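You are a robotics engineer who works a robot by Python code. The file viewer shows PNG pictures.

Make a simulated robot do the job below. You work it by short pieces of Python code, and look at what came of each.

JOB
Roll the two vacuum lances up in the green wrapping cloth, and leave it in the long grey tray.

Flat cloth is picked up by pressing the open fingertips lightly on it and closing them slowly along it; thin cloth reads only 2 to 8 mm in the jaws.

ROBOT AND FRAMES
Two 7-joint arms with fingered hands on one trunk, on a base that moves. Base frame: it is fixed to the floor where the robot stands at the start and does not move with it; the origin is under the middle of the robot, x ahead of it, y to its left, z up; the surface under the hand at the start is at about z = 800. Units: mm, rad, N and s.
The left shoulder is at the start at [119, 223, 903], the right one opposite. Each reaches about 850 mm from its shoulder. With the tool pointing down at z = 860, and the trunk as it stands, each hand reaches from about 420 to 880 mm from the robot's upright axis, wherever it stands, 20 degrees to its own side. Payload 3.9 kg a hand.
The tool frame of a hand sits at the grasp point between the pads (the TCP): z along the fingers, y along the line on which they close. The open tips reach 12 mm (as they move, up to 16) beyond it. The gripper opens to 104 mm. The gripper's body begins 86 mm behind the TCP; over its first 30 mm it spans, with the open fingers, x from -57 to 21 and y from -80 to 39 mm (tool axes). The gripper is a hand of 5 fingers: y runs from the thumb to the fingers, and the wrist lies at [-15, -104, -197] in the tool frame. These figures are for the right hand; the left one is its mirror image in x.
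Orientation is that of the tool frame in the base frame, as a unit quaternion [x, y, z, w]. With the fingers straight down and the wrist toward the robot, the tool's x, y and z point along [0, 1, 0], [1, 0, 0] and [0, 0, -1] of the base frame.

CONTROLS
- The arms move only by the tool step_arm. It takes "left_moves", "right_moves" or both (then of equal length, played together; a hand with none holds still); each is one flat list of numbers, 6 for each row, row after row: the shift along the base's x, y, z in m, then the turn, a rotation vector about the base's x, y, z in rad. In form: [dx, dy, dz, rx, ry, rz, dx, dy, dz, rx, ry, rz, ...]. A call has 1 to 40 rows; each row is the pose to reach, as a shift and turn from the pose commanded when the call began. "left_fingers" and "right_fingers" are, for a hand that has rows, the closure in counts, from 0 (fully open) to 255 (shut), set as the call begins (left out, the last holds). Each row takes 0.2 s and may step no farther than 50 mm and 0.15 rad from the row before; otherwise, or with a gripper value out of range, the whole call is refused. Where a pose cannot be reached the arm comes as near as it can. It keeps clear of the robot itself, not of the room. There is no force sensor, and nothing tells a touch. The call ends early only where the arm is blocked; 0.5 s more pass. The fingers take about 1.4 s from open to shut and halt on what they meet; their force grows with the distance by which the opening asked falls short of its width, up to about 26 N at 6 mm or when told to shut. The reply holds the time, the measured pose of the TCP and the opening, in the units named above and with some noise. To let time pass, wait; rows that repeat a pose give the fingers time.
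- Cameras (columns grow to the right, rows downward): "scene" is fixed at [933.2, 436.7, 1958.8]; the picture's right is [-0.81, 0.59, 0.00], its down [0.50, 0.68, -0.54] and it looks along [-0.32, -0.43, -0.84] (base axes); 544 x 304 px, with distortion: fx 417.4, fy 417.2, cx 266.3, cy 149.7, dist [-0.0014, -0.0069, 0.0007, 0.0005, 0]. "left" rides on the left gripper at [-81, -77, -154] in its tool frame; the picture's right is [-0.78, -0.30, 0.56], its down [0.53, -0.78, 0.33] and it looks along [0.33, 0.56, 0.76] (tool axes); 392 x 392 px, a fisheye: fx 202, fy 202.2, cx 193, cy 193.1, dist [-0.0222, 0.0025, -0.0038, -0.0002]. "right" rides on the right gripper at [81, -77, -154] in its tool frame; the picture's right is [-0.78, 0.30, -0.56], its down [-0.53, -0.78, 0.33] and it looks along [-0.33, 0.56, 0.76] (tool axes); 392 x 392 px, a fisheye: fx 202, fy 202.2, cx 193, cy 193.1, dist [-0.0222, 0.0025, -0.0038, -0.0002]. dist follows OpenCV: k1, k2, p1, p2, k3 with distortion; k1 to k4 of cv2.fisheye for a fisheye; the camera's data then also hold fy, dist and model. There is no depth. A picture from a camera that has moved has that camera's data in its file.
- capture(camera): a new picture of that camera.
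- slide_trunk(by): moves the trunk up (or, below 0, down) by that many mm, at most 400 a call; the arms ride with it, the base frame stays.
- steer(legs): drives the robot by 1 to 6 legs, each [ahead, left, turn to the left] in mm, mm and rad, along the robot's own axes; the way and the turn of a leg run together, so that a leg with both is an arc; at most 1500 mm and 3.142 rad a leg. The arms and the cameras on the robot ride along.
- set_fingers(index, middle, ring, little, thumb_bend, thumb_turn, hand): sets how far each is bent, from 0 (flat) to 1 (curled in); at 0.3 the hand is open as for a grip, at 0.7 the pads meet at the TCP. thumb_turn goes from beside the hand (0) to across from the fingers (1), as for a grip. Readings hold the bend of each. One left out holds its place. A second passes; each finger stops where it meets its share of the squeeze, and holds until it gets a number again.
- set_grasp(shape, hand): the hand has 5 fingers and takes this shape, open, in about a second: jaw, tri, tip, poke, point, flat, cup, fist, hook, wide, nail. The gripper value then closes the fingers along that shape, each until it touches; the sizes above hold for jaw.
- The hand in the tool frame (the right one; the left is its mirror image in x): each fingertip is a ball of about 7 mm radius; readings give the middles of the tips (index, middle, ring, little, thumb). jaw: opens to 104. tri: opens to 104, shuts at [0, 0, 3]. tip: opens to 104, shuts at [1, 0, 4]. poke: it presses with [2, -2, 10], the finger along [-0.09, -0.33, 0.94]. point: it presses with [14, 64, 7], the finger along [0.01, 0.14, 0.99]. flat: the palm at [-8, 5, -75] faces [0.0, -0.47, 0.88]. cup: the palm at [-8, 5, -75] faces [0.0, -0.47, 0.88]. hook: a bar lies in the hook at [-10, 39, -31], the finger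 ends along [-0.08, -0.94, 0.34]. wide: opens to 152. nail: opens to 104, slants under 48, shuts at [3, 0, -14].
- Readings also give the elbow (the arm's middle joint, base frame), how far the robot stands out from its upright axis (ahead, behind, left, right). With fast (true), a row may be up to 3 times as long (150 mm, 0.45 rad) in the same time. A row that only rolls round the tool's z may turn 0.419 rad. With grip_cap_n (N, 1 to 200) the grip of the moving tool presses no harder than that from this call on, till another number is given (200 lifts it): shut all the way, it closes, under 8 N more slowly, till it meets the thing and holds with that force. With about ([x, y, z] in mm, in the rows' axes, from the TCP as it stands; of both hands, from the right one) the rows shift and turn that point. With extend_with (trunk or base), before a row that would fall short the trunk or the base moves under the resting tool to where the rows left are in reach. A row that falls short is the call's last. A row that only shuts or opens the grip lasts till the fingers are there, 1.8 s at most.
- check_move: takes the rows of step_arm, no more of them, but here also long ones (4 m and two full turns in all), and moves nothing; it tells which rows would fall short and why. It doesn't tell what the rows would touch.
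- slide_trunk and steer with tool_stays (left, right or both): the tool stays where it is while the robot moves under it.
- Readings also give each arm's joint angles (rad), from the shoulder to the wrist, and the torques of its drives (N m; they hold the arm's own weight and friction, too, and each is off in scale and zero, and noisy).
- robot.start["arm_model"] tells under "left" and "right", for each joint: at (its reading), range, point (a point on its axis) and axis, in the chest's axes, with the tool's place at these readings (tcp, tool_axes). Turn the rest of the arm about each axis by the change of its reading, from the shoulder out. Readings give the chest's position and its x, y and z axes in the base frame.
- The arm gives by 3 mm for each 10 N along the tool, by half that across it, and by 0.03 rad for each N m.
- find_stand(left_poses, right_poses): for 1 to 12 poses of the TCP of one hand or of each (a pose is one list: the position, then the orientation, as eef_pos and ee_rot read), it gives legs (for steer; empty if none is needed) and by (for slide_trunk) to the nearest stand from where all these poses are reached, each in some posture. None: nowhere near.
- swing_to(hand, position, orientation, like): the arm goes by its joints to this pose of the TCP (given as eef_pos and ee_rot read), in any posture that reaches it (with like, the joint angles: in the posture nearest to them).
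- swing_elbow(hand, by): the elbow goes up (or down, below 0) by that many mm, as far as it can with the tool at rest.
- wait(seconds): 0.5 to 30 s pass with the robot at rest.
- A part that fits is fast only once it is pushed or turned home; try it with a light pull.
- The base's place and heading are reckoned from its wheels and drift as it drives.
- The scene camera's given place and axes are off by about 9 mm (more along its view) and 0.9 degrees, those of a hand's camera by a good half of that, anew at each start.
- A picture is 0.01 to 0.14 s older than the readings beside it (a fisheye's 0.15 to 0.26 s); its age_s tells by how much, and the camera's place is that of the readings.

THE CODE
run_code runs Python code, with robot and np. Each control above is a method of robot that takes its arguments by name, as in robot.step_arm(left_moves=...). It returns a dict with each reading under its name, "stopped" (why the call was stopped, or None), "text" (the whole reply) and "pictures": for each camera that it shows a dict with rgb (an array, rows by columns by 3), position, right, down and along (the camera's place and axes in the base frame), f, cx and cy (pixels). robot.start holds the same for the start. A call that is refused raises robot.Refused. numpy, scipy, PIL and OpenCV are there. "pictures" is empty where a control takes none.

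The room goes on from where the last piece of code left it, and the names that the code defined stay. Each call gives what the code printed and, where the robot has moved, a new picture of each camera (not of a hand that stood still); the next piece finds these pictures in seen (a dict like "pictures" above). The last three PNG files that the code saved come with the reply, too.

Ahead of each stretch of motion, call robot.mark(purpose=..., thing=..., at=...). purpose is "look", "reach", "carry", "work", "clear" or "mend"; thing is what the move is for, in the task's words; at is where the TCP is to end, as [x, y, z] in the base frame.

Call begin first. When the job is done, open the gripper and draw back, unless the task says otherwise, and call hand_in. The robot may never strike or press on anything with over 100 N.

Request:
begin()

```text
The code runs in /workdir/runs/start0.
t: 0.0
left_eef_pos: [484.1, 33.1, 1110.9]
left_ee_rot: [0.707, 0.707, 0.0, -0.001]
left_grip_width: 103.6
left_shape: jaw
left_bend: [0.3, 0.3, 0.3, 0.3, 0.3, 0.97]
left_fingertips: [[-4.8, 58.0, 3.3], [11.2, 58.9, 3.8], [28.3, 59.8, -0.6], [43.0, 57.4, -18.7], [0.6, -59.0, 1.9]]
left_joint angles: [2.717, 0.262, -1.166, 1.384, 1.592, -2.012, 1.148]
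left_joint torques: [11.13, 0.64, 5.03, -2.98, -0.67, 0.4, -0.05]
left_elbow: [346.6, 291.5, 1124.6]
right_eef_pos: [404.8, -345.9, 1059.9]
right_ee_rot: [0.707, 0.707, 0.0, 0.0]
right_grip_width: 103.6
right_shape: jaw
right_bend: [0.3, 0.3, 0.3, 0.3, 0.3, 0.97]
right_fingertips: [[5.5, 58.2, 3.1], [-10.7, 58.9, 3.7], [-27.2, 59.1, 0.2], [-42.7, 56.7, -19.3], [0.3, -59.0, 1.0]]
right_joint angles: [2.894, 1.182, -1.339, 1.815, -1.333, 2.012, -2.442]
right_joint torques: [6.36, -8.23, 3.42, -2.7, -0.43, -0.69, -0.09]
right_elbow: [197.3, -519.6, 1019.0]
trunk travel left (down, up): [-55.0, 337.0]
robot x, y, heading: [3.2, -0.7, -0.004]
stands out: [559.0, 456.0, 364.0, 591.0]
chest position: [84.3, -2.1, 916.4]
chest axes: [[0.9208, 0.0006, -0.3901], [0.0, 1.0, 0.0015], [0.3901, -0.0014, 0.9208]]
at 0 s; pictures: scene, right, left
```

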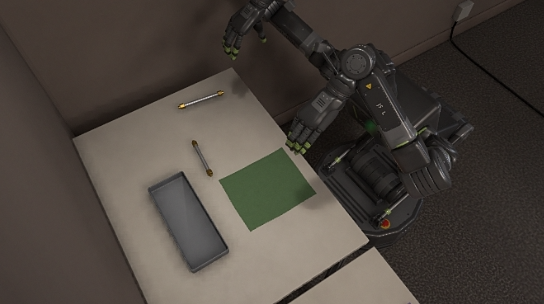

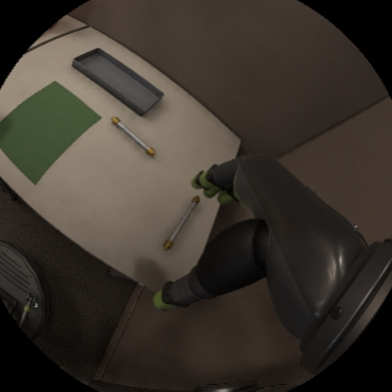

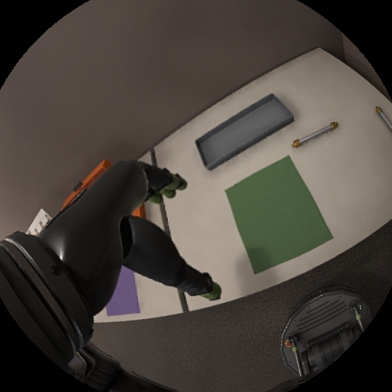

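```python
import numpy as np, cv2
from PIL import Image
print(robot.start.keys())
P=robot.start['pictures']
for k,v in P.items():
    print(k,{a:b for a,b in v.items() if a!='rgb'})
print(robot.start['arm_model'])
def save(p,name,s=3,box=None):
    im=Image.fromarray(p['rgb'].astype(np.uint8))
    if box: im=im.crop(box)
    im=im.resize((int(im.width*s),int(im.height*s)),Image.BICUBIC); im.save(name)
save(P['scene'],'s.png',4,(60,50,400,304))
save(P['left'],'l.png',3)
save(P['right'],'r.png',3)
```

```text
dict_keys(['stopped', 'text', 't', 'left_eef_pos', 'left_ee_rot', 'left_grip_width', 'left_shape', 'left_bend', 'left_fingertips', 'left_joint angles', 'left_joint torques', 'left_elbow', 'right_eef_pos', 'right_ee_rot', 'right_grip_width', 'right_shape', 'right_bend', 'right_fingertips', 'right_joint angles', 'right_joint torques', 'right_elbow', 'trunk travel left (down, up)', 'robot x, y, heading', 'stands out', 'chest position', 'chest axes', 'pictures', 'arm_model'])
scene {'position': array([ 933.2,  436.7, 1958.8]), 'right': array([-0.8055,  0.5926,  0.    ]), 'down': array([ 0.5   ,  0.6796, -0.5368]), 'along': array([-0.3181, -0.4324, -0.8437]), 'f': 417.4, 'cx': 266.3, 'cy': 149.7, 'fy': 417.2, 'dist': array([-0.0014, -0.0069,  0.0007,  0.0005,  0.    ]), 'model': 'radial', 'age_s': 0.077}
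right {'position': array([ 326.5, -264.6, 1213.4]), 'right': array([ 0.2955, -0.7767,  0.5563]), 'down': array([-0.7765, -0.5346, -0.3337]), 'along': array([ 0.5566, -0.3333, -0.761 ]), 'f': 202.0, 'cx': 193.0, 'cy': 193.1, 'fy': 202.2, 'dist': array([-0.0222,  0.0025, -0.0038, -0.0002]), 'model': 'fisheye', 'age_s': 0.243}
left {'position': array([ 406.2,  -48.8, 1264.5]), 'right': array([-0.2964, -0.7766, -0.5559]), 'down': array([-0.7775,  0.5342, -0.3316]), 'along': array([ 0.5545,  0.3339, -0.7622]), 'f': 202.0, 'cx': 193.0, 'cy': 193.1, 'fy': 202.2, 'dist': array([-0.0222,  0.0025, -0.0038, -0.0002]), 'model': 'fisheye', 'age_s': 0.242}
{'left': {'at': [2.71748, 0.26145, -1.16518, 1.38335, 1.59157, -2.01219, 1.14825], 'range': [[-1.15192, 2.96706], [-0.40143, 2.56563], [-2.56563, 2.56563], [0.03491, 2.51327], [-2.86234, 2.86234], [-2.00713, 2.00713], [-3.00197, 3.00197]], 'point': [[37.6, 154.9, -0.3], [37.6, 224.4, -0.4], [76.5, 249.9, 86.2], [161.9, 291.7, 295.9], [152.7, 220.5, 363.7], [114.6, 51.2, 474.1], [162.3, 51.1, 446.6]], 'axis': [[-0.0006, -1.0, 0.0014], [-0.9125, 0.0011, 0.4091], [-0.3953, -0.2595, -0.8811], [0.88, -0.382, -0.2823], [0.1851, 0.8231, -0.5369], [-0.4557, -0.4122, -0.7889], [-0.8663, 0.0016, 0.4996]], 'slides': [False, False, False, False, False, False, False], 'tcp': [287.9, 35.8, 333.5], 'tool_axes': [[0.0003, 1.0, -0.0027], [0.9203, 0.0008, 0.3912], [0.3912, -0.0026, -0.9203]]}, 'right': {'at': [2.89306, 1.18159, -1.33937, 1.81549, -1.33378, 2.01306, -2.44241], 'range': [[-1.15192, 2.96706], [-0.40143, 2.56563], [-2.56563, 2.56563], [0.03491, 2.51327], [-2.86234, 2.86234], [-2.00713, 2.00713], [-3.00197, 3.00197]], 'point': [[37.4, -152.1, 0.2], [37.3, -221.7, 0.3], [46.4, -312.5, 36.6], [67.4, -517.2, 139.8], [66.7, -476.9, 230.0], [61.5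, -356.8, 396.9], [109.2, -357.0, 369.5]], 'axis': [[-0.0006, -1.0, 0.0014], [0.9699, -0.0009, -0.2434], [0.0918, -0.9248, 0.3693], [-0.9958, -0.0864, 0.0312], [-0.0253, 0.5837, 0.8116], [-0.3196, 0.7645, -0.5598], [0.8669, -0.0026, -0.4985]], 'slides': [False, False, False, False, False, False, False], 'tcp': [235.0, -342.5, 256.4], 'tool_axes': [[0.0016, 1.0, -0.0024], [0.9198, -0.0005, 0.3923], [0.3923, -0.0028, -0.9198]]}}
at 0 s; pictures: s.png, l.png, r.png
```

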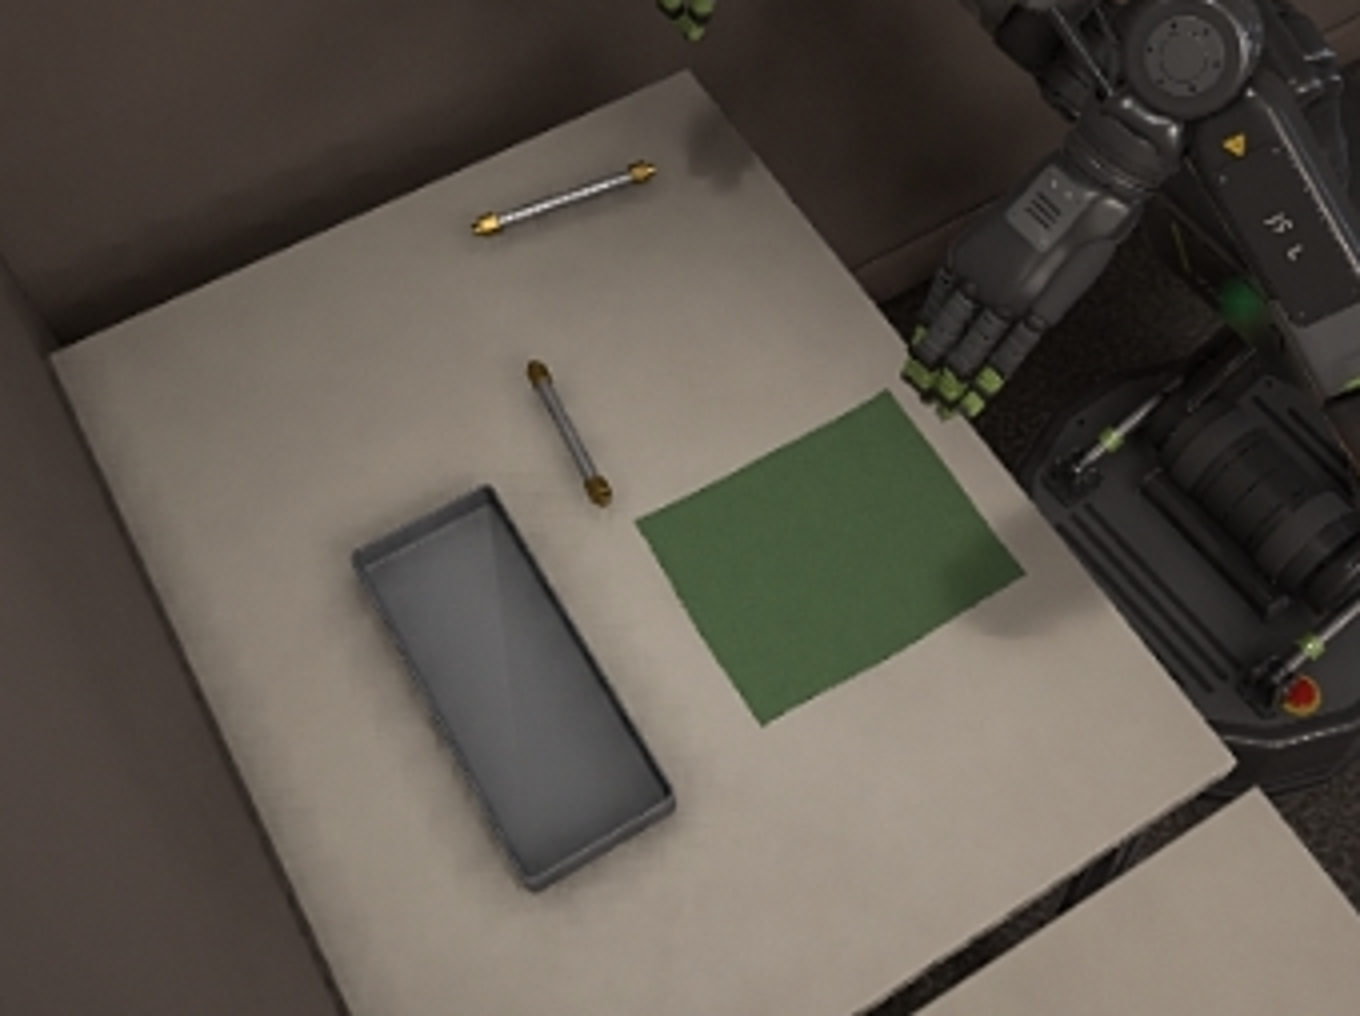

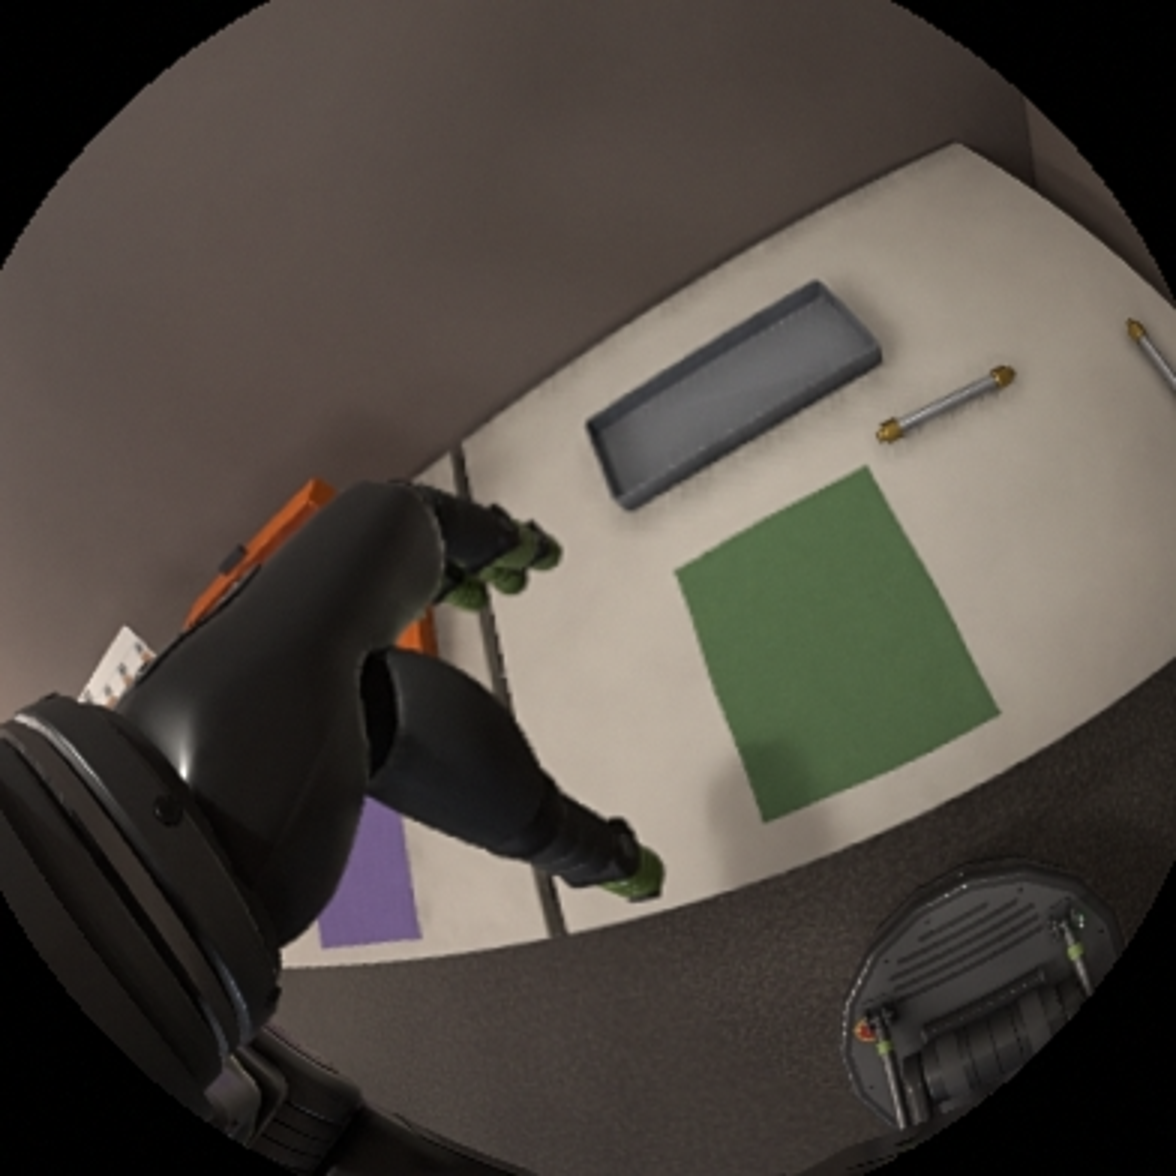

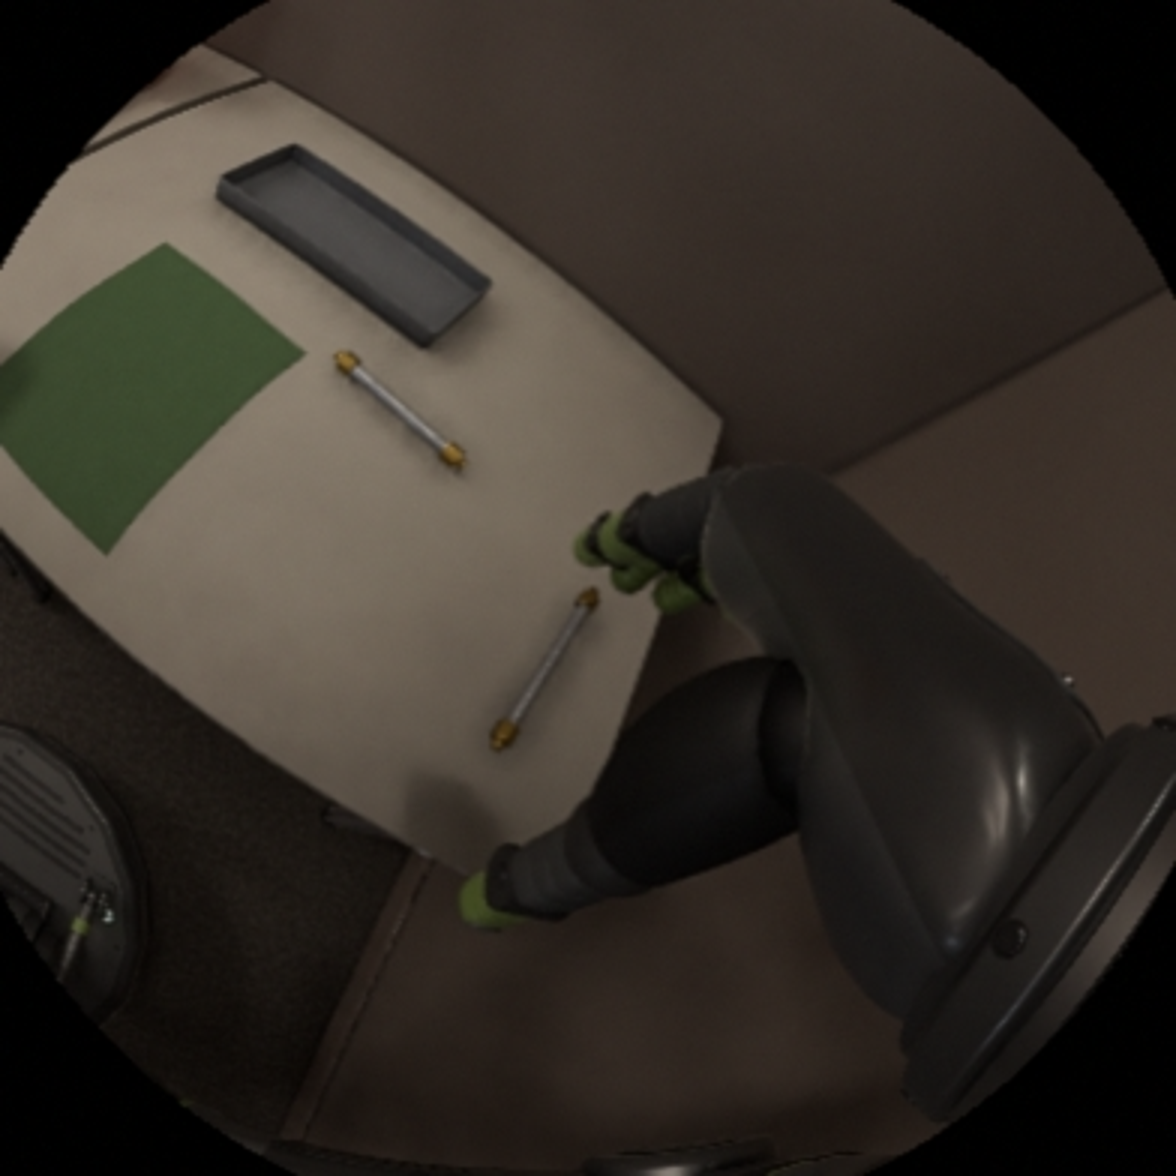

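```python
from scipy.spatial.transform import Rotation as Rot
from scipy.optimize import least_squares
def KD(p):
    return np.array([[p['f'],0,p['cx']],[0,p['fy'],p['cy']],[0,0,1.]]), np.array(p['dist'],float)
def Rc(p): 
    M=np.array([p['right'],p['down'],p['along']]).T
    u,s,vt=np.linalg.svd(M); return u@vt
def ray(p,uv):
    K,D=KD(p)
    if p['model']=='fisheye':
        x=(uv[0]-p['cx'])/p['f']; y=(uv[1]-p['cy'])/p['fy']
        td=np.hypot(x,y); t=td
        for _ in range(30):
            t=td/(1+D[0]*t**2+D[1]*t**4+D[2]*t**6+D[3]*t**8)
        d=np.array([np.sin(t)*x/max(td,1e-9),np.sin(t)*y/max(td,1e-9),np.cos(t)])
    else:
        q=cv2.undistortPoints(np.array([[uv]],float),K,D)[0,0]; d=np.array([q[0],q[1],1]); d/=np.linalg.norm(d)
    return Rc(p)@d
def proj(p,X):
    X=np.atleast_2d(np.array(X,float)); K,D=KD(p)
    c=(X-p['position'])@Rc(p)
    if p['model']=='fisheye':
        r=np.hypot(c[:,0],c[:,1]); t=np.arctan2(r,c[:,2])
        td=t*(1+D[0]*t**2+D[1]*t**4+D[2]*t**6+D[3]*t**8)
        return np.stack([p['cx']+p['f']*td*c[:,0]/r,p['cy']+p['fy']*td*c[:,1]/r],1)
    return cv2.projectPoints(c,np.zeros(3),np.zeros(3),K,D)[0][:,0]
def onz(p,uv,z):
    d=ray(p,uv); return p['position']+d*(z-p['position'][2])/d[2]
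def tri(obs):
    A=np.zeros((3,3));b=np.zeros(3)
    for p,uv in obs:
        d=ray(p,uv);M=np.eye(3)-np.outer(d,d);A+=M;b+=M@p['position']
    X=np.linalg.solve(A,b)
    return X,[np.round(proj(p,X)[0]-uv,1) for p,uv in obs]
def avg(cam,n=6):
    ps=[robot.capture(camera=cam)['pictures'][cam] for i in range(n)]
    p=dict(ps[-1]); p['rgb']=np.mean([q['rgb'].astype(float) for q in ps],0)
    for k in ['position','right','down','along']: p[k]=np.mean([q[k] for q in ps],0)
    return p
np.set_printoptions(precision=1,suppress=True,linewidth=160)
S0,L0,R0=avg('scene'),avg('left'),avg('right')
s=lambda x,y:np.array([60+(x+.5)/4-.5,50+(y+.5)/4-.5])
h=lambda x,y:np.array([(x+.5)/3-.5,(y+.5)/3-.5])
obs={'c_nr':[(S0,s(889,389)),(L0,h(1001,713)),(R0,h(107,556))],
'c_fr':[(S0,s(635,522)),(L0,h(866,464)),(R0,h(307,353))],
'c_fl':[(S0,s(763,727)),(L0,h(675,571)),(R0,h(165,241))],
'c_nl':[(S0,s(1026,574)),(L0,h(764,823))],
'A1':[(S0,s(598,490)),(L0,h(890,431)),(R0,h(346,362))],
'A2':[(S0,s(538,373)),(L0,h(1002,377)),(R0,h(453,455))],
'B1':[(S0,s(487,224)),(L0,h(1135,329)),(R0,h(587,600))],
'B2':[(S0,s(640,173)),(R0,h(504,734))],
't_nr':[(S0,s(489,486)),(L0,h(881,352)),(R0,h(426,335))],
't_fr':[(S0,s(353,553)),(L0,h(817,281)),(R0,h(491,283))],
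't_fl':[(S0,s(533,880)),(L0,h(586,422)),(R0,h(296,145))],
't_nl':[(S0,s(675,795)),(L0,h(620,499)),(R0,h(218,181))],
'T_fr':[(S0,s(51,355)),(L0,h(957,142)),(R0,h(722,420))],
'T_nl':[(S0,s(1237,763)),(L0,h(567,934))],
}
for k,o in obs.items():
    X,e=tri(o); print(k,X,e,[onz(p,uv,800)[:2] for p,uv in o])
def top(p,name,z=800,xr=(330,950),yr=(-480,330),sc=1.6,grid=50,gain=1.0,ret=False):
    W=int((yr[1]-yr[0])*sc);H=int((xr[1]-xr[0])*sc)
    yy=yr[1]-(np.arange(W))/sc; xx=xr[1]-(np.arange(H))/sc
    Y,X=np.meshgrid(yy,xx)
    uv=proj(p,np.stack([X.ravel(),Y.ravel(),np.full(X.size,z)],1)).astype(np.float32).reshape(H,W,2)
    im=cv2.remap(p['rgb'].astype(np.float32),uv[...,0],uv[...,1],cv2.INTER_CUBIC)
    im=np.clip(im*gain,0,255).astype(np.uint8)
    if grid:
        ov=im.copy()
        for x in range(int(np.ceil(xr[0]/grid))*grid,xr[1],grid):
            r=int(round((xr[1]-x)*sc)); cv2.line(ov,(0,r),(W,r),(0,255,255),1); cv2.putText(im,str(x),(2,r-2),0,0.45,(255,255,0),1);cv2.putText(ov,str(x),(2,r-2),0,0.45,(255,255,0),1)
        for y in range(int(np.ceil(yr[0]/grid))*grid,yr[1],grid):
            c=int(round((yr[1]-y)*sc)); cv2.line(ov,(c,0),(c,H),(0,255,255),1); cv2.putText(im,str(y),(c+2,12),0,0.45,(255,255,0),1);cv2.putText(ov,str(y),(c+2,12),0,0.45,(255,255,0),1)
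        im=cv2.addWeighted(im,0.7,ov,0.3,0)
    if ret: return im
    Image.fromarray(im).save(name)
top(S0,'s.png');top(L0,'l.png');top(R0,'r.png',gain=1.3)
```

```text
c_nr [ 435.2 -121.1  800.9] [array([5.8, 0.9]), array([ 2.1, -1. ]), array([ 6.7, -3.4])] [array([ 448.3, -135.6]), array([ 436.1, -116. ]), array([ 420.6, -112.4])]
c_fr [ 675.7 -139.   799.4] [array([5.3, 2.2]), array([ 0.5, -1.2]), array([ 5.4, -0.6])] [array([ 684.9, -155.1]), array([ 673.4, -135.8]), array([ 663.3, -129.4])]
c_fl [689.2  59.5 806.1] [array([6.7, 1. ]), array([ 0.4, -0.6]), array([ 5.7, -0.9])] [array([701.7,  43.4]), array([691.9,  62.7]), array([679.9,  75. ])]
c_nl [461.7  72.1 810.4] [array([3.7, 0. ]), array([ 1.5, -4.7])] [array([466.6,  61.9]), array([454.2,  82.7])]
A1 [ 685.6 -174.8  807.1] [array([5.5, 2.6]), array([ 0.4, -1.5]), array([ 5.6, -0.3])] [array([ 693. , -196.9]), array([ 686.9, -173.1]), array([ 679.8, -162.3])]
A2 [ 669.  -300.9  801.5] [array([4.3, 3.2]), array([ 0.5, -2.1]), array([4.4, 0.2])] [array([ 673.7, -321.2]), array([ 665.6, -295.6]), array([ 662.3, -290.8])]
B1 [ 626.4 -472.1  792. ] [array([2.5, 3.2]), array([ 0.8, -1.3]), array([3.2, 0.2])] [array([ 628.4, -483.5]), array([ 621.1, -458.2]), array([ 615.3, -458.8])]
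B2 [ 479.9 -449.4  786.1] [array([2.7, 2. ]), array([ 5. , -0.2])] [array([ 487.9, -452.5]), array([ 468.5, -432. ])]
t_nr [ 755.3 -218.   820.7] [array([5.9, 3.3]), array([-0.5, -2. ]), array([5.6, 0.7])] [array([ 761. , -251.5]), array([ 764.5, -222.3]), array([ 766.3, -201.4])]
t_fr [ 871.8 -227.6  827.3] [array([4.6, 3.3]), array([-0.1, -1.5]), array([3.9, 0.5])] [array([ 876.5, -262.2]), array([ 894.8, -234.7]), array([ 899.3, -213.9])]
t_fl [886.8  65.7 834.8] [array([5.7, 1.9]), array([ 0.3, -0.3]), array([ 4.3, -0.5])] [array([895.3,  40.3]), array([925.7,  76.5]), array([921.7, 104. ])]
t_nl [773.4  72.2 830.6] [array([6.5, 1.3]), array([0. , 0.2]), array([ 6. , -0.8])] [array([782.,  48.]), array([800.2,  80.6]), array([791. , 110.5])]
T_fr [ 992.  -568.5  795. ] [array([2.2, 2.8]), array([-0.4, -1.4]), array([1.5, 1. ])] [array([ 993.3, -579. ]), array([ 977. , -555.7]), array([ 982. , -556.6])]
T_nl [435.9 274.9 811.6] [array([ 3.8, -0.9]), array([ 1.1, -3.8])] [array([441.7, 268.7]), array([427.2, 290.8])]
at 0 s; pictures: s.png, l.png, r.png
```

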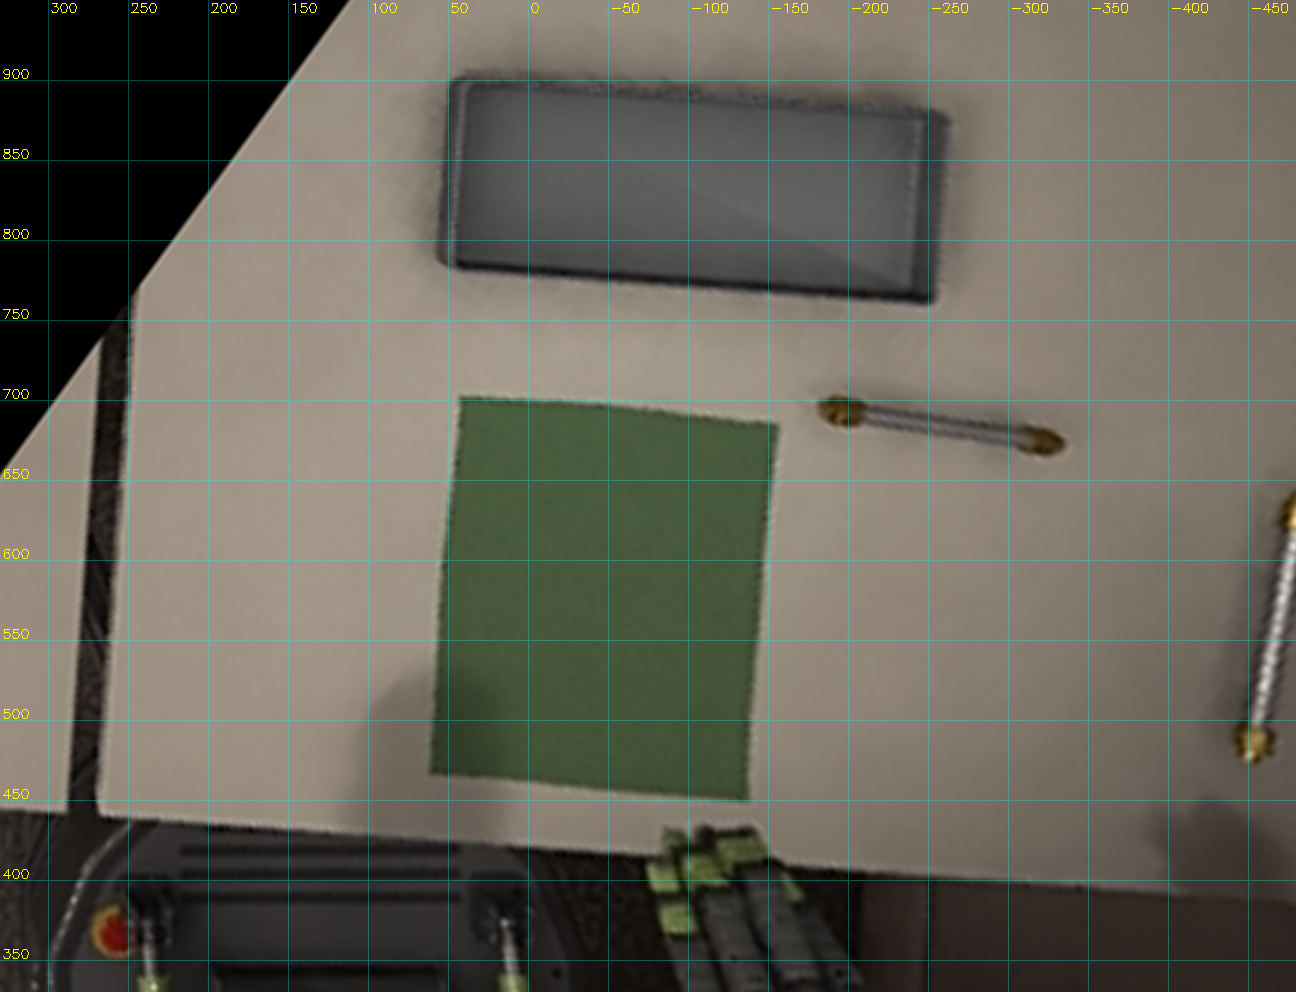

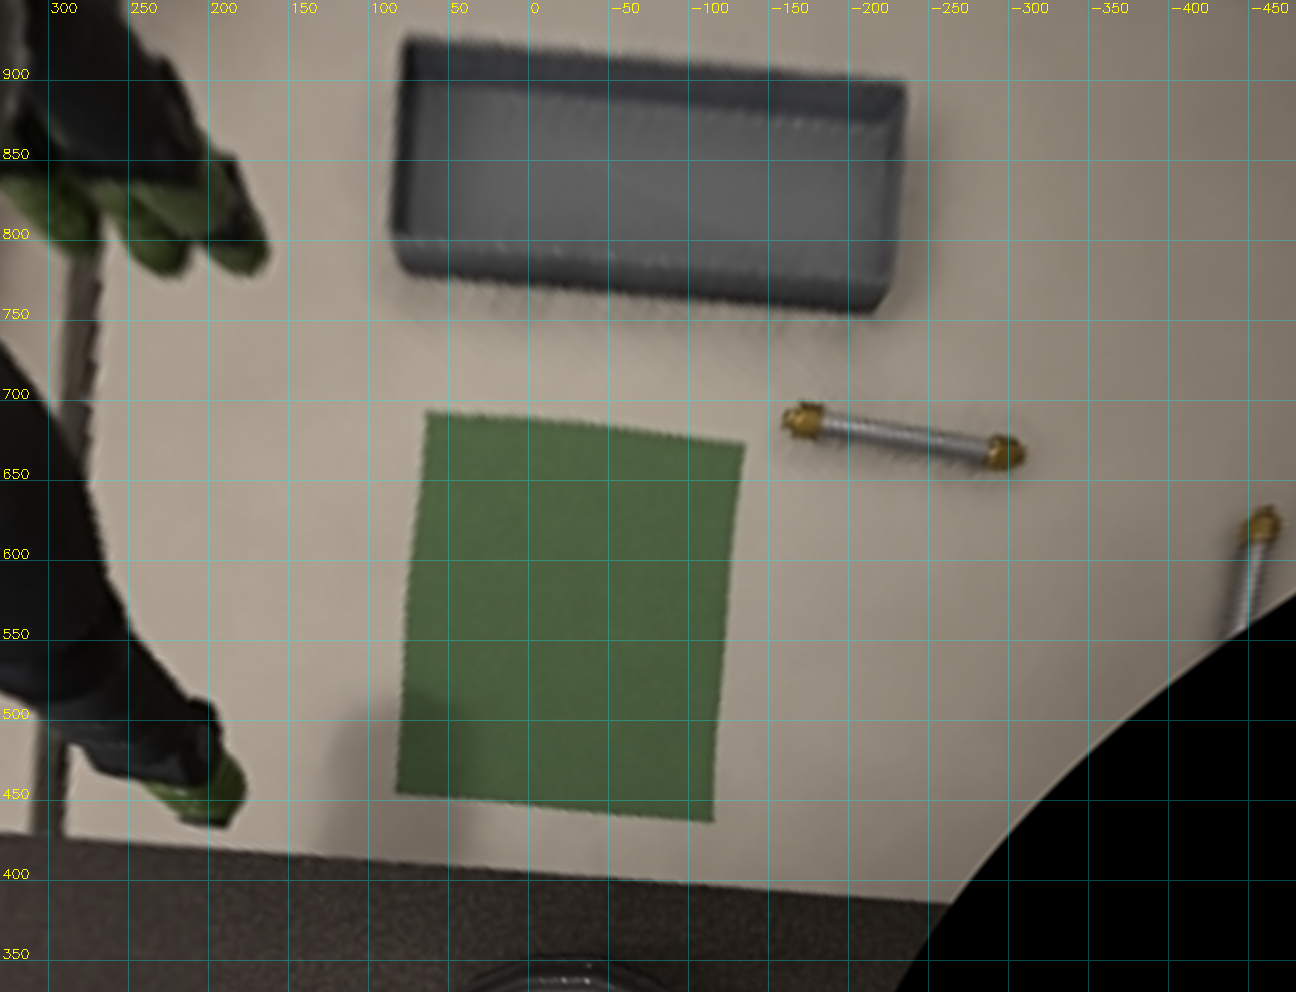

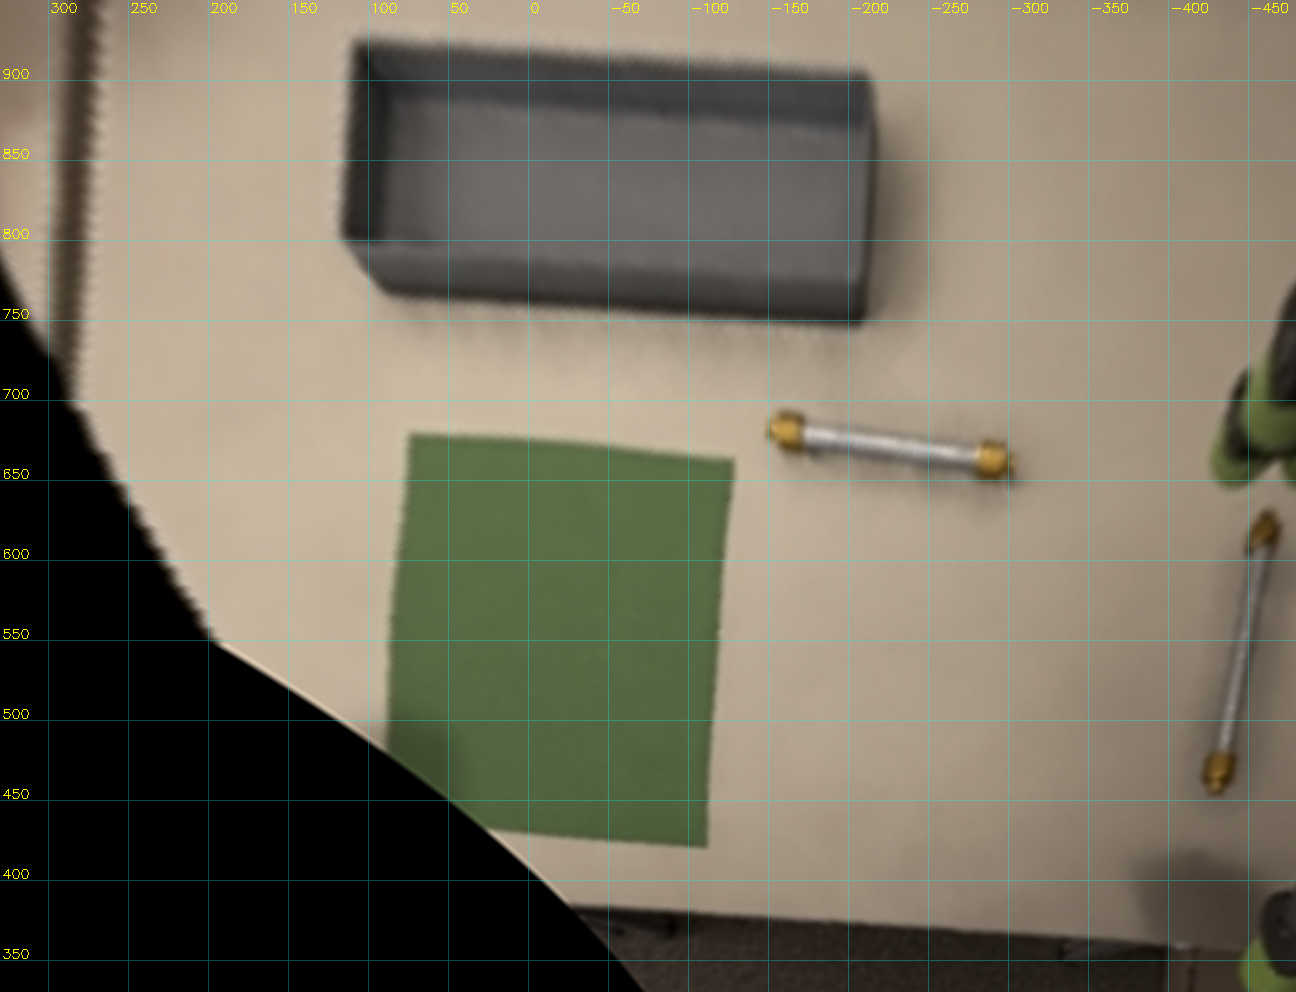

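```python
save(S0,'s.png',2.5)
im=np.clip(S0['rgb']*2.2,0,255).astype(np.uint8); Image.fromarray(im).resize((1360,760),Image.BICUBIC).save('s.png')
im=np.clip(R0['rgb']*2.5,0,255).astype(np.uint8); Image.fromarray(im).resize((1176,1176),Image.BICUBIC).save('r.png')
def tool(r,h):
    return np.array(r[h+'_eef_pos'],float),Rot.from_quat(r[h+'_ee_rot'])
def tips(r,h):
    p,R=tool(r,h); return p+R.apply(np.array(r[h+'_fingertips'],float))
def overlay(p,pts,name,s=3,box=None,gain=1.5,rad=None):
    im=np.clip(p['rgb']*gain,0,255).astype(np.uint8)
    x0=y0=0
    if box: im=im[box[1]:box[3],box[0]:box[2]]; x0,y0=box[:2]
    im=cv2.resize(im,None,fx=s,fy=s,interpolation=cv2.INTER_CUBIC)
    if pts is not None:
      for X in pts:
        uv=proj(p,X)[0]; c=(int(round((uv[0]-x0+.5)*s-.5)),int(round((uv[1]-y0+.5)*s-.5)))
        cv2.circle(im,c,2,(255,0,0),-1)
        if rad: cv2.circle(im,c,int(rad/np.linalg.norm(X-p['position'])*p['f']*s),(255,0,0),1)
    if name: Image.fromarray(im).save(name)
    return im
r=robot.start
a=overlay(S0,np.r_[tips(r,'left'),tips(r,'right')],None,5,(200,0,340,170),rad=7)
b=overlay(R0,tips(r,'right'),None,5,(130,150,270,320),rad=7,gain=2)
c=overlay(L0,tips(r,'left'),None,5,(120,150,260,320),rad=7)
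Image.fromarray(np.hstack([a,b,c])).save('l.png')
```

```text
at 0 s; pictures: s.png, r.png
```

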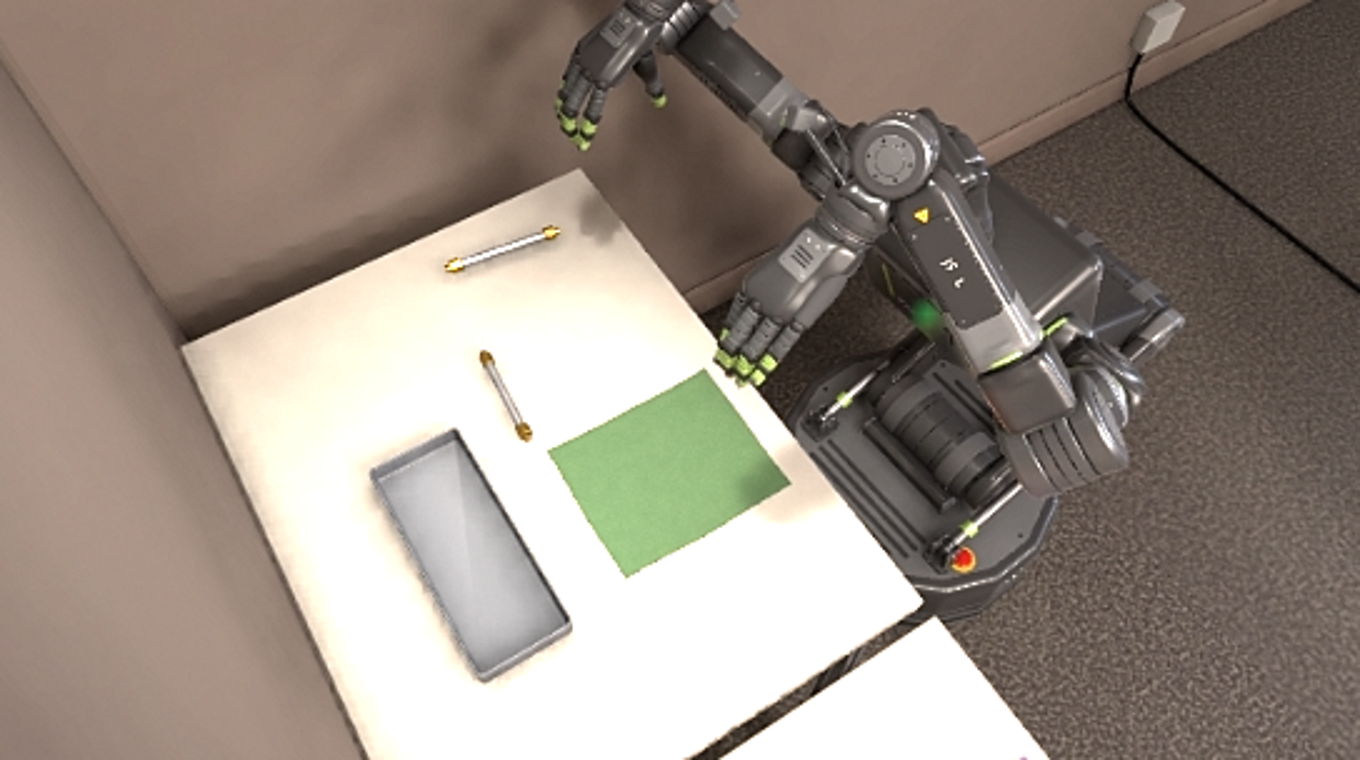

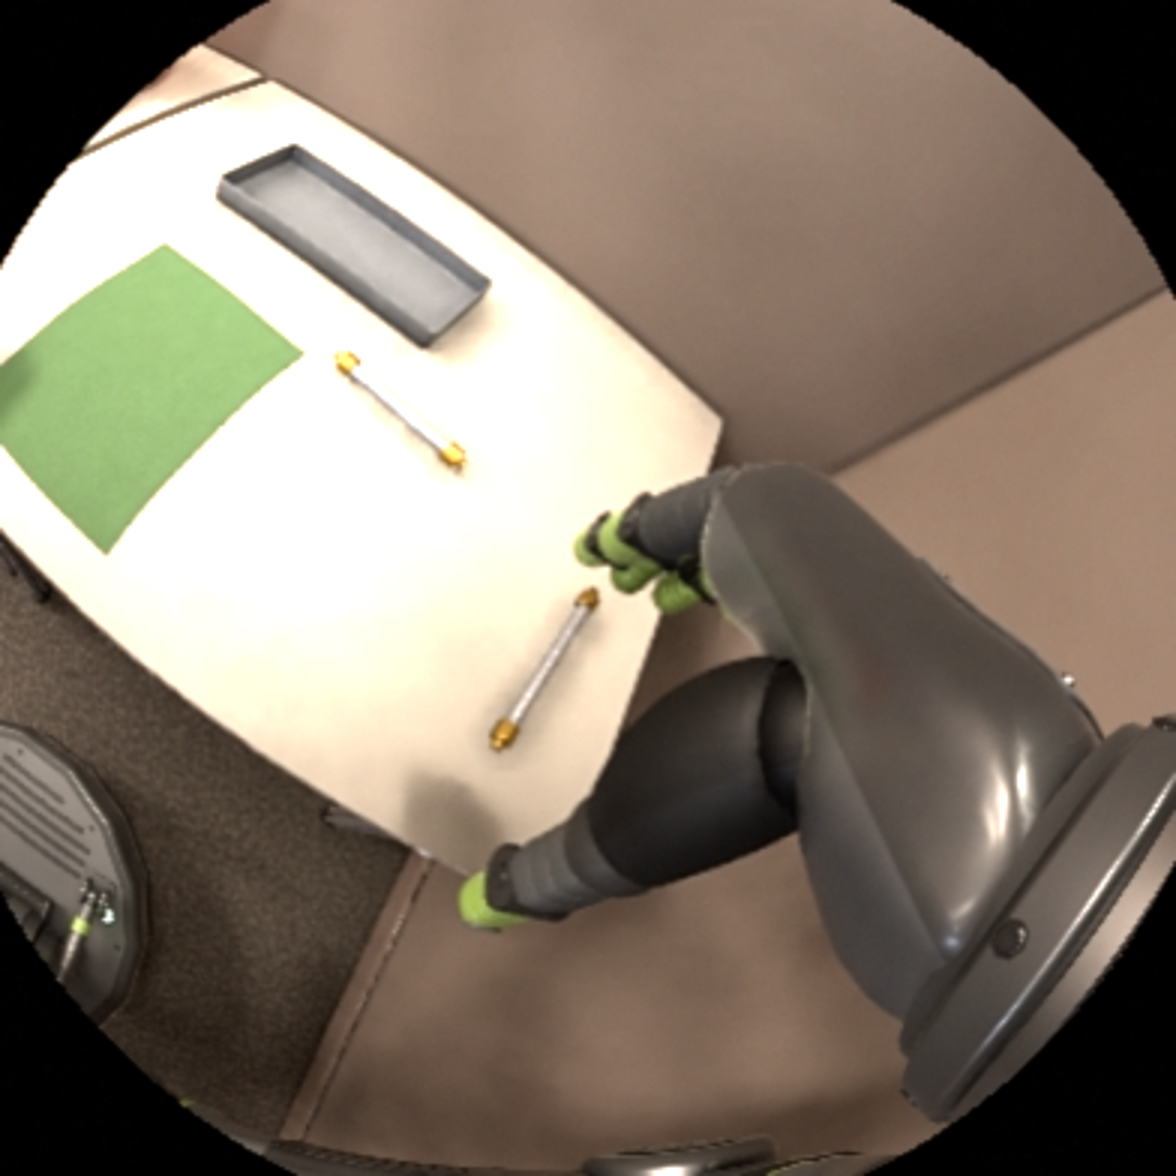

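View /workdir/runs/start0/l.png

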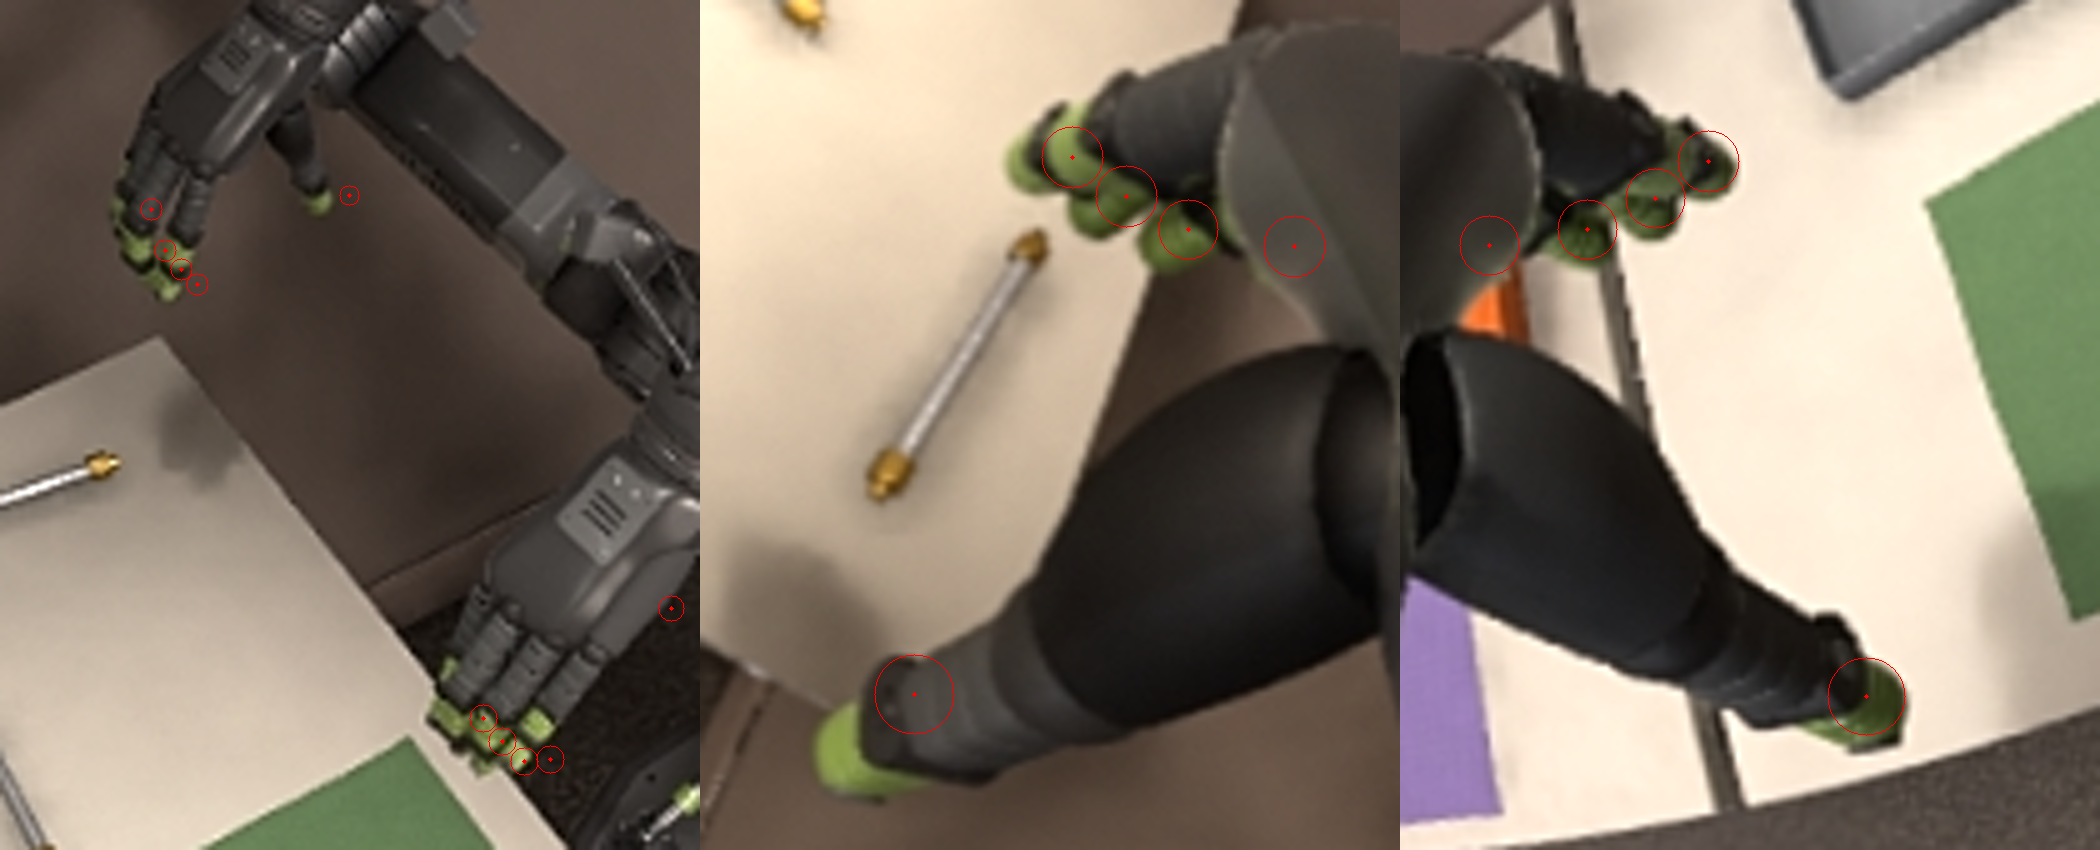

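```python
s25=lambda x,y:np.array([(x+.5)/2.5-.5,(y+.5)/2.5-.5])
for uv in [(705,313),(990,168),(1310,2)]: print('floor scene',onz(S0,s25(*uv),0))
for uv in [(408,858),(283,1135),(340,990)]: print('floor right',onz(R0,h(*uv),0))
Rdown=Rot.from_matrix(np.array([[0,1,0],[1,0,0],[0,0,-1.]]).T)
def ori(yaw=0,pitch=0,roll=0):
    # pitch about base y (before yaw), roll about base x (before yaw), degrees
    return Rot.from_euler('z',yaw,degrees=True)*Rot.from_euler('y',pitch,degrees=True)*Rot.from_euler('x',roll,degrees=True)*Rdown
def row(p0,R0_,p,R):
    return list((np.array(p,float)-p0)/1000)+list((R*R0_.inv()).as_rotvec())
p0,Q0=tool(robot.start,'right')
rows=row(p0,Q0,[548,-450,900],ori(80))+row(p0,Q0,[548,-450,812],ori(80))+row(p0,Q0,[548,-450,880],ori(80))+row(p0,Q0,[530,-20,880],ori(-4))+row(p0,Q0,[530,-20,815],ori(-4))
c=robot.check_move(right_moves=[float(x) for x in rows]); print(c['text'])
```

```text
floor scene [  22.2 -651.4    0. ]
floor scene [-839.7 -582.8   -0. ]
floor scene [-2061.   -496.2     0. ]
floor right [ 398.  -659.2    0. ]
floor right [-316.8 -622.4    0. ]
floor right [  75.7 -629.2    0. ]
right hand would fall short: row 1, 2, 3, 4 (row 1: joint 7 at its end (1 is at the shoulder); short by 161.0 mm and 0.942 rad; another posture of the arm reaches the last pose; with extend_with the robot looks for a place from which the rows are in reach)
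right fingertips at the last pose, as now bent (base frame): [[586.0, -17.0, 813.0], [586.0, -34.0, 812.0], [585.0, -51.0, 816.0], [582.0, -66.0, 835.0], [469.0, -15.0, 814.0]]
at 0 s; pictures: scene
```

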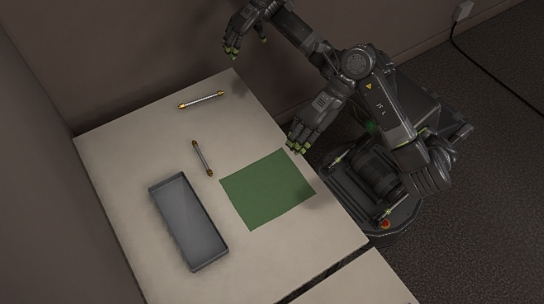

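```python
AM=robot.start['arm_model']
def chest(r): 
    M=np.array(r['chest axes']).T; u,s_,vt=np.linalg.svd(M)
    return np.array(r['chest position'],float),u@vt
def fk(hd,q,ch):
    m=AM[hd]; R=np.eye(3);t=np.zeros(3);pts=[];axs=[]
    for i in range(7):
        a=np.array(m['axis'][i]);a=a/np.linalg.norm(a);pt=np.array(m['point'][i])
        pts.append(R@pt+t);axs.append(R@a)
        Ri=cv2.Rodrigues(a*(q[i]-m['at'][i]))[0]
        t=R@(pt-Ri@pt)+t;R=R@Ri
    p=R@np.array(m['tcp'])+t;Rt=R@np.array(m['tool_axes']).T
    c,C=ch
    return C@p+c,C@Rt,np.array(pts)@C.T+c,np.array(axs)@C.T
def jac(hd,q,ch):
    p,R,pts,axs=fk(hd,q,ch)
    return np.vstack([np.cross(axs,p-pts).T,axs.T])
def ik(hd,p,R,q0,ch,it=80):
    q=np.array(q0,float);rg=np.array(AM[hd]['range']);Rm=R.as_matrix()
    for i in range(it):
        pp,RR,pts,axs=fk(hd,q,ch)
        e=np.r_[np.array(p)-pp,200*Rot.from_matrix(Rm@RR.T).as_rotvec()]
        if np.linalg.norm(e)<0.05:break
        J=np.vstack([np.cross(axs,pp-pts).T,200*axs.T])
        for k in range(3):
            dq=J.T@np.linalg.solve(J@J.T+25*np.eye(6),e)
            bad=((q<=rg[:,0]+1e-6)&(dq<0))|((q>=rg[:,1]-1e-6)&(dq>0))
            if not bad.any():break
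            J[:,bad]=0
        dq*=min(1,0.3/max(1e-9,np.abs(dq).max()))
        q=np.clip(q+dq,rg[:,0],rg[:,1])
    return q,np.linalg.norm(e),pts
ch0=chest(robot.start)
print(fk('right',robot.start['right_joint angles'],ch0)[:3])
rng=np.random.default_rng(0)
def sols(hd,p,R,ch,n=40):
    rg=np.array(AM[hd]['range']);out=[]
    for i in range(n):
        q,e,pts=ik(hd,p,R,rng.uniform(rg[:,0],rg[:,1]),ch)
        if e<1: out.append((q,pts[3],np.min(np.minimum(q-rg[:,0],rg[:,1]-q))))
    out.sort(key=lambda t:-t[2]);return out
np.set_printoptions(precision=2,suppress=True,linewidth=160)
for yaw in (80,-100):
    print('yaw',yaw)
    for q,el,mg in sols('right',[548,-450,812],ori(yaw),ch0,60)[:14]: print(q,el.round(),round(mg,2))
def pose(p,R): return [float(x) for x in list(p)+list(R.as_quat())]
for yaw in (80,-100):
    f=robot.find_stand(right_poses=[pose([548,-450,812],ori(yaw)),pose([548,-450,900],ori(yaw)),pose([530,-20,815],ori(-4)),pose([670,-235,812],ori(-8))]); print(f['text'])
```

```text
(array([ 400.6, -344.7, 1060.7]), array([[ 0.,  1.,  0.],
       [ 1., -0.,  0.],
       [ 0.,  0., -1.]]), array([[ 118.8, -154.2,  901.8],
       [ 118.8, -223.8,  901.8],
       [ 141.3, -314.6,  931.5],
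       [ 200.7, -519.5, 1018. ],
       [ 235.2, -479.4, 1101.5],
       [ 295.3, -359.7, 1257.6],
       [ 328.6, -359.8, 1213.8]]))
yaw 80
[-0.32  2.1   0.52  1.15 -0.46  1.48  1.57] [ 247. -501. 1021.] 0.46
[-0.61  1.97  1.08  1.15 -0.75  1.59  1.73] [ 246. -518.  971.] 0.41
[-0.62  1.97  1.09  1.15  2.39 -1.6  -1.41] [ 246. -518.  970.] 0.41
[-0.66  1.96  1.16  1.15 -0.78  1.61  1.75] [ 247. -519.  965.] 0.4
[-0.73  1.95  1.27  1.15 -0.83  1.63  1.77] [ 248. -520.  956.] 0.37
[ 2.61  1.15 -2.2   1.15  2.45 -1.57 -1.44] [ 245. -516.  982.] 0.35
[ 2.19  1.2  -1.52  1.15  2.19 -1.7  -1.31] [ 253. -521.  932.] 0.3
[ 2.13  1.2  -1.44  1.15  2.16 -1.72 -1.3 ] [ 255. -521.  927.] 0.29
[ 2.68  1.12 -2.32  1.15  2.51 -1.54 -1.47] [ 245. -513.  992.] 0.24
[ 2.68  0.28  2.32  1.15 -2.21 -1.69 -2.38] [ 363. -328. 1094.] 0.24
[ 1.94  1.18 -1.15  1.15 -1.09  1.79  1.88] [ 262. -519.  906.] 0.22
[-0.97  1.94  1.63  1.15 -0.96  1.71  1.83] [ 254. -521.  931.] 0.19
[-0.21  2.41 -0.08  1.15  0.09  1.42  1.24] [ 274. -444. 1089.] 0.16
[2.53 0.17 2.06 1.15 1.2  1.86 0.67] [ 394. -298. 1064.] 0.15
yaw -100
[-0.3   2.3   0.62  1.63 -1.55  1.74 -0.93] [ 277. -460. 1066.] 0.26
[-0.32  2.28  0.66  1.63 -1.57  1.77 -0.93] [ 277. -464. 1059.] 0.24
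[-0.22  2.39  0.46  1.63 -1.46  1.64 -0.93] [ 276. -442. 1090.] 0.18
[ 2.76  0.9  -2.37  1.63 -1.63  1.83 -0.93] [ 279. -473. 1043.] 0.17
[ 2.78  0.89 -2.4   1.63 -1.61  1.82 -0.93] [ 279. -471. 1047.] 0.17
[ 1.63 -0.25  0.7   1.63 -1.56 -1.78  0.49] [ 426. -156.  808.] 0.15
[ 1.64 -0.27  0.73  1.63  1.56  1.75 -2.65] [ 426. -151.  813.] 0.14
[ 2.69  0.94 -2.27  1.63 -1.68  1.89 -0.93] [ 281. -480. 1028.] 0.12
[ 2.81  0.87 -2.45  1.63 -1.59  1.79 -0.93] [ 278. -467. 1055.] 0.11
[ 1.56 -0.16  0.57  1.63 -1.46 -1.9   0.5 ] [ 424. -183.  787.] 0.11
[-0.18  2.46  0.36  1.63  1.76 -1.55  2.19] [ 276. -425. 1107.] 0.11
[ 2.74 -0.31  2.35  1.63  0.12  0.85 -1.88] [ 355. -139. 1113.] 0.1
[ 1.68 -0.31  0.8   1.63  1.5   1.69 -2.65] [ 426. -139.  825.] 0.1
[ 2.82  0.86 -2.48  1.63  1.57 -1.77  2.21] [ 277. -464. 1059.] 0.09
legs: [[75.0, -75.0, 0.0]]
by: 0.0
legs: []
by: 0.0
at 0 s; pictures: scene
```

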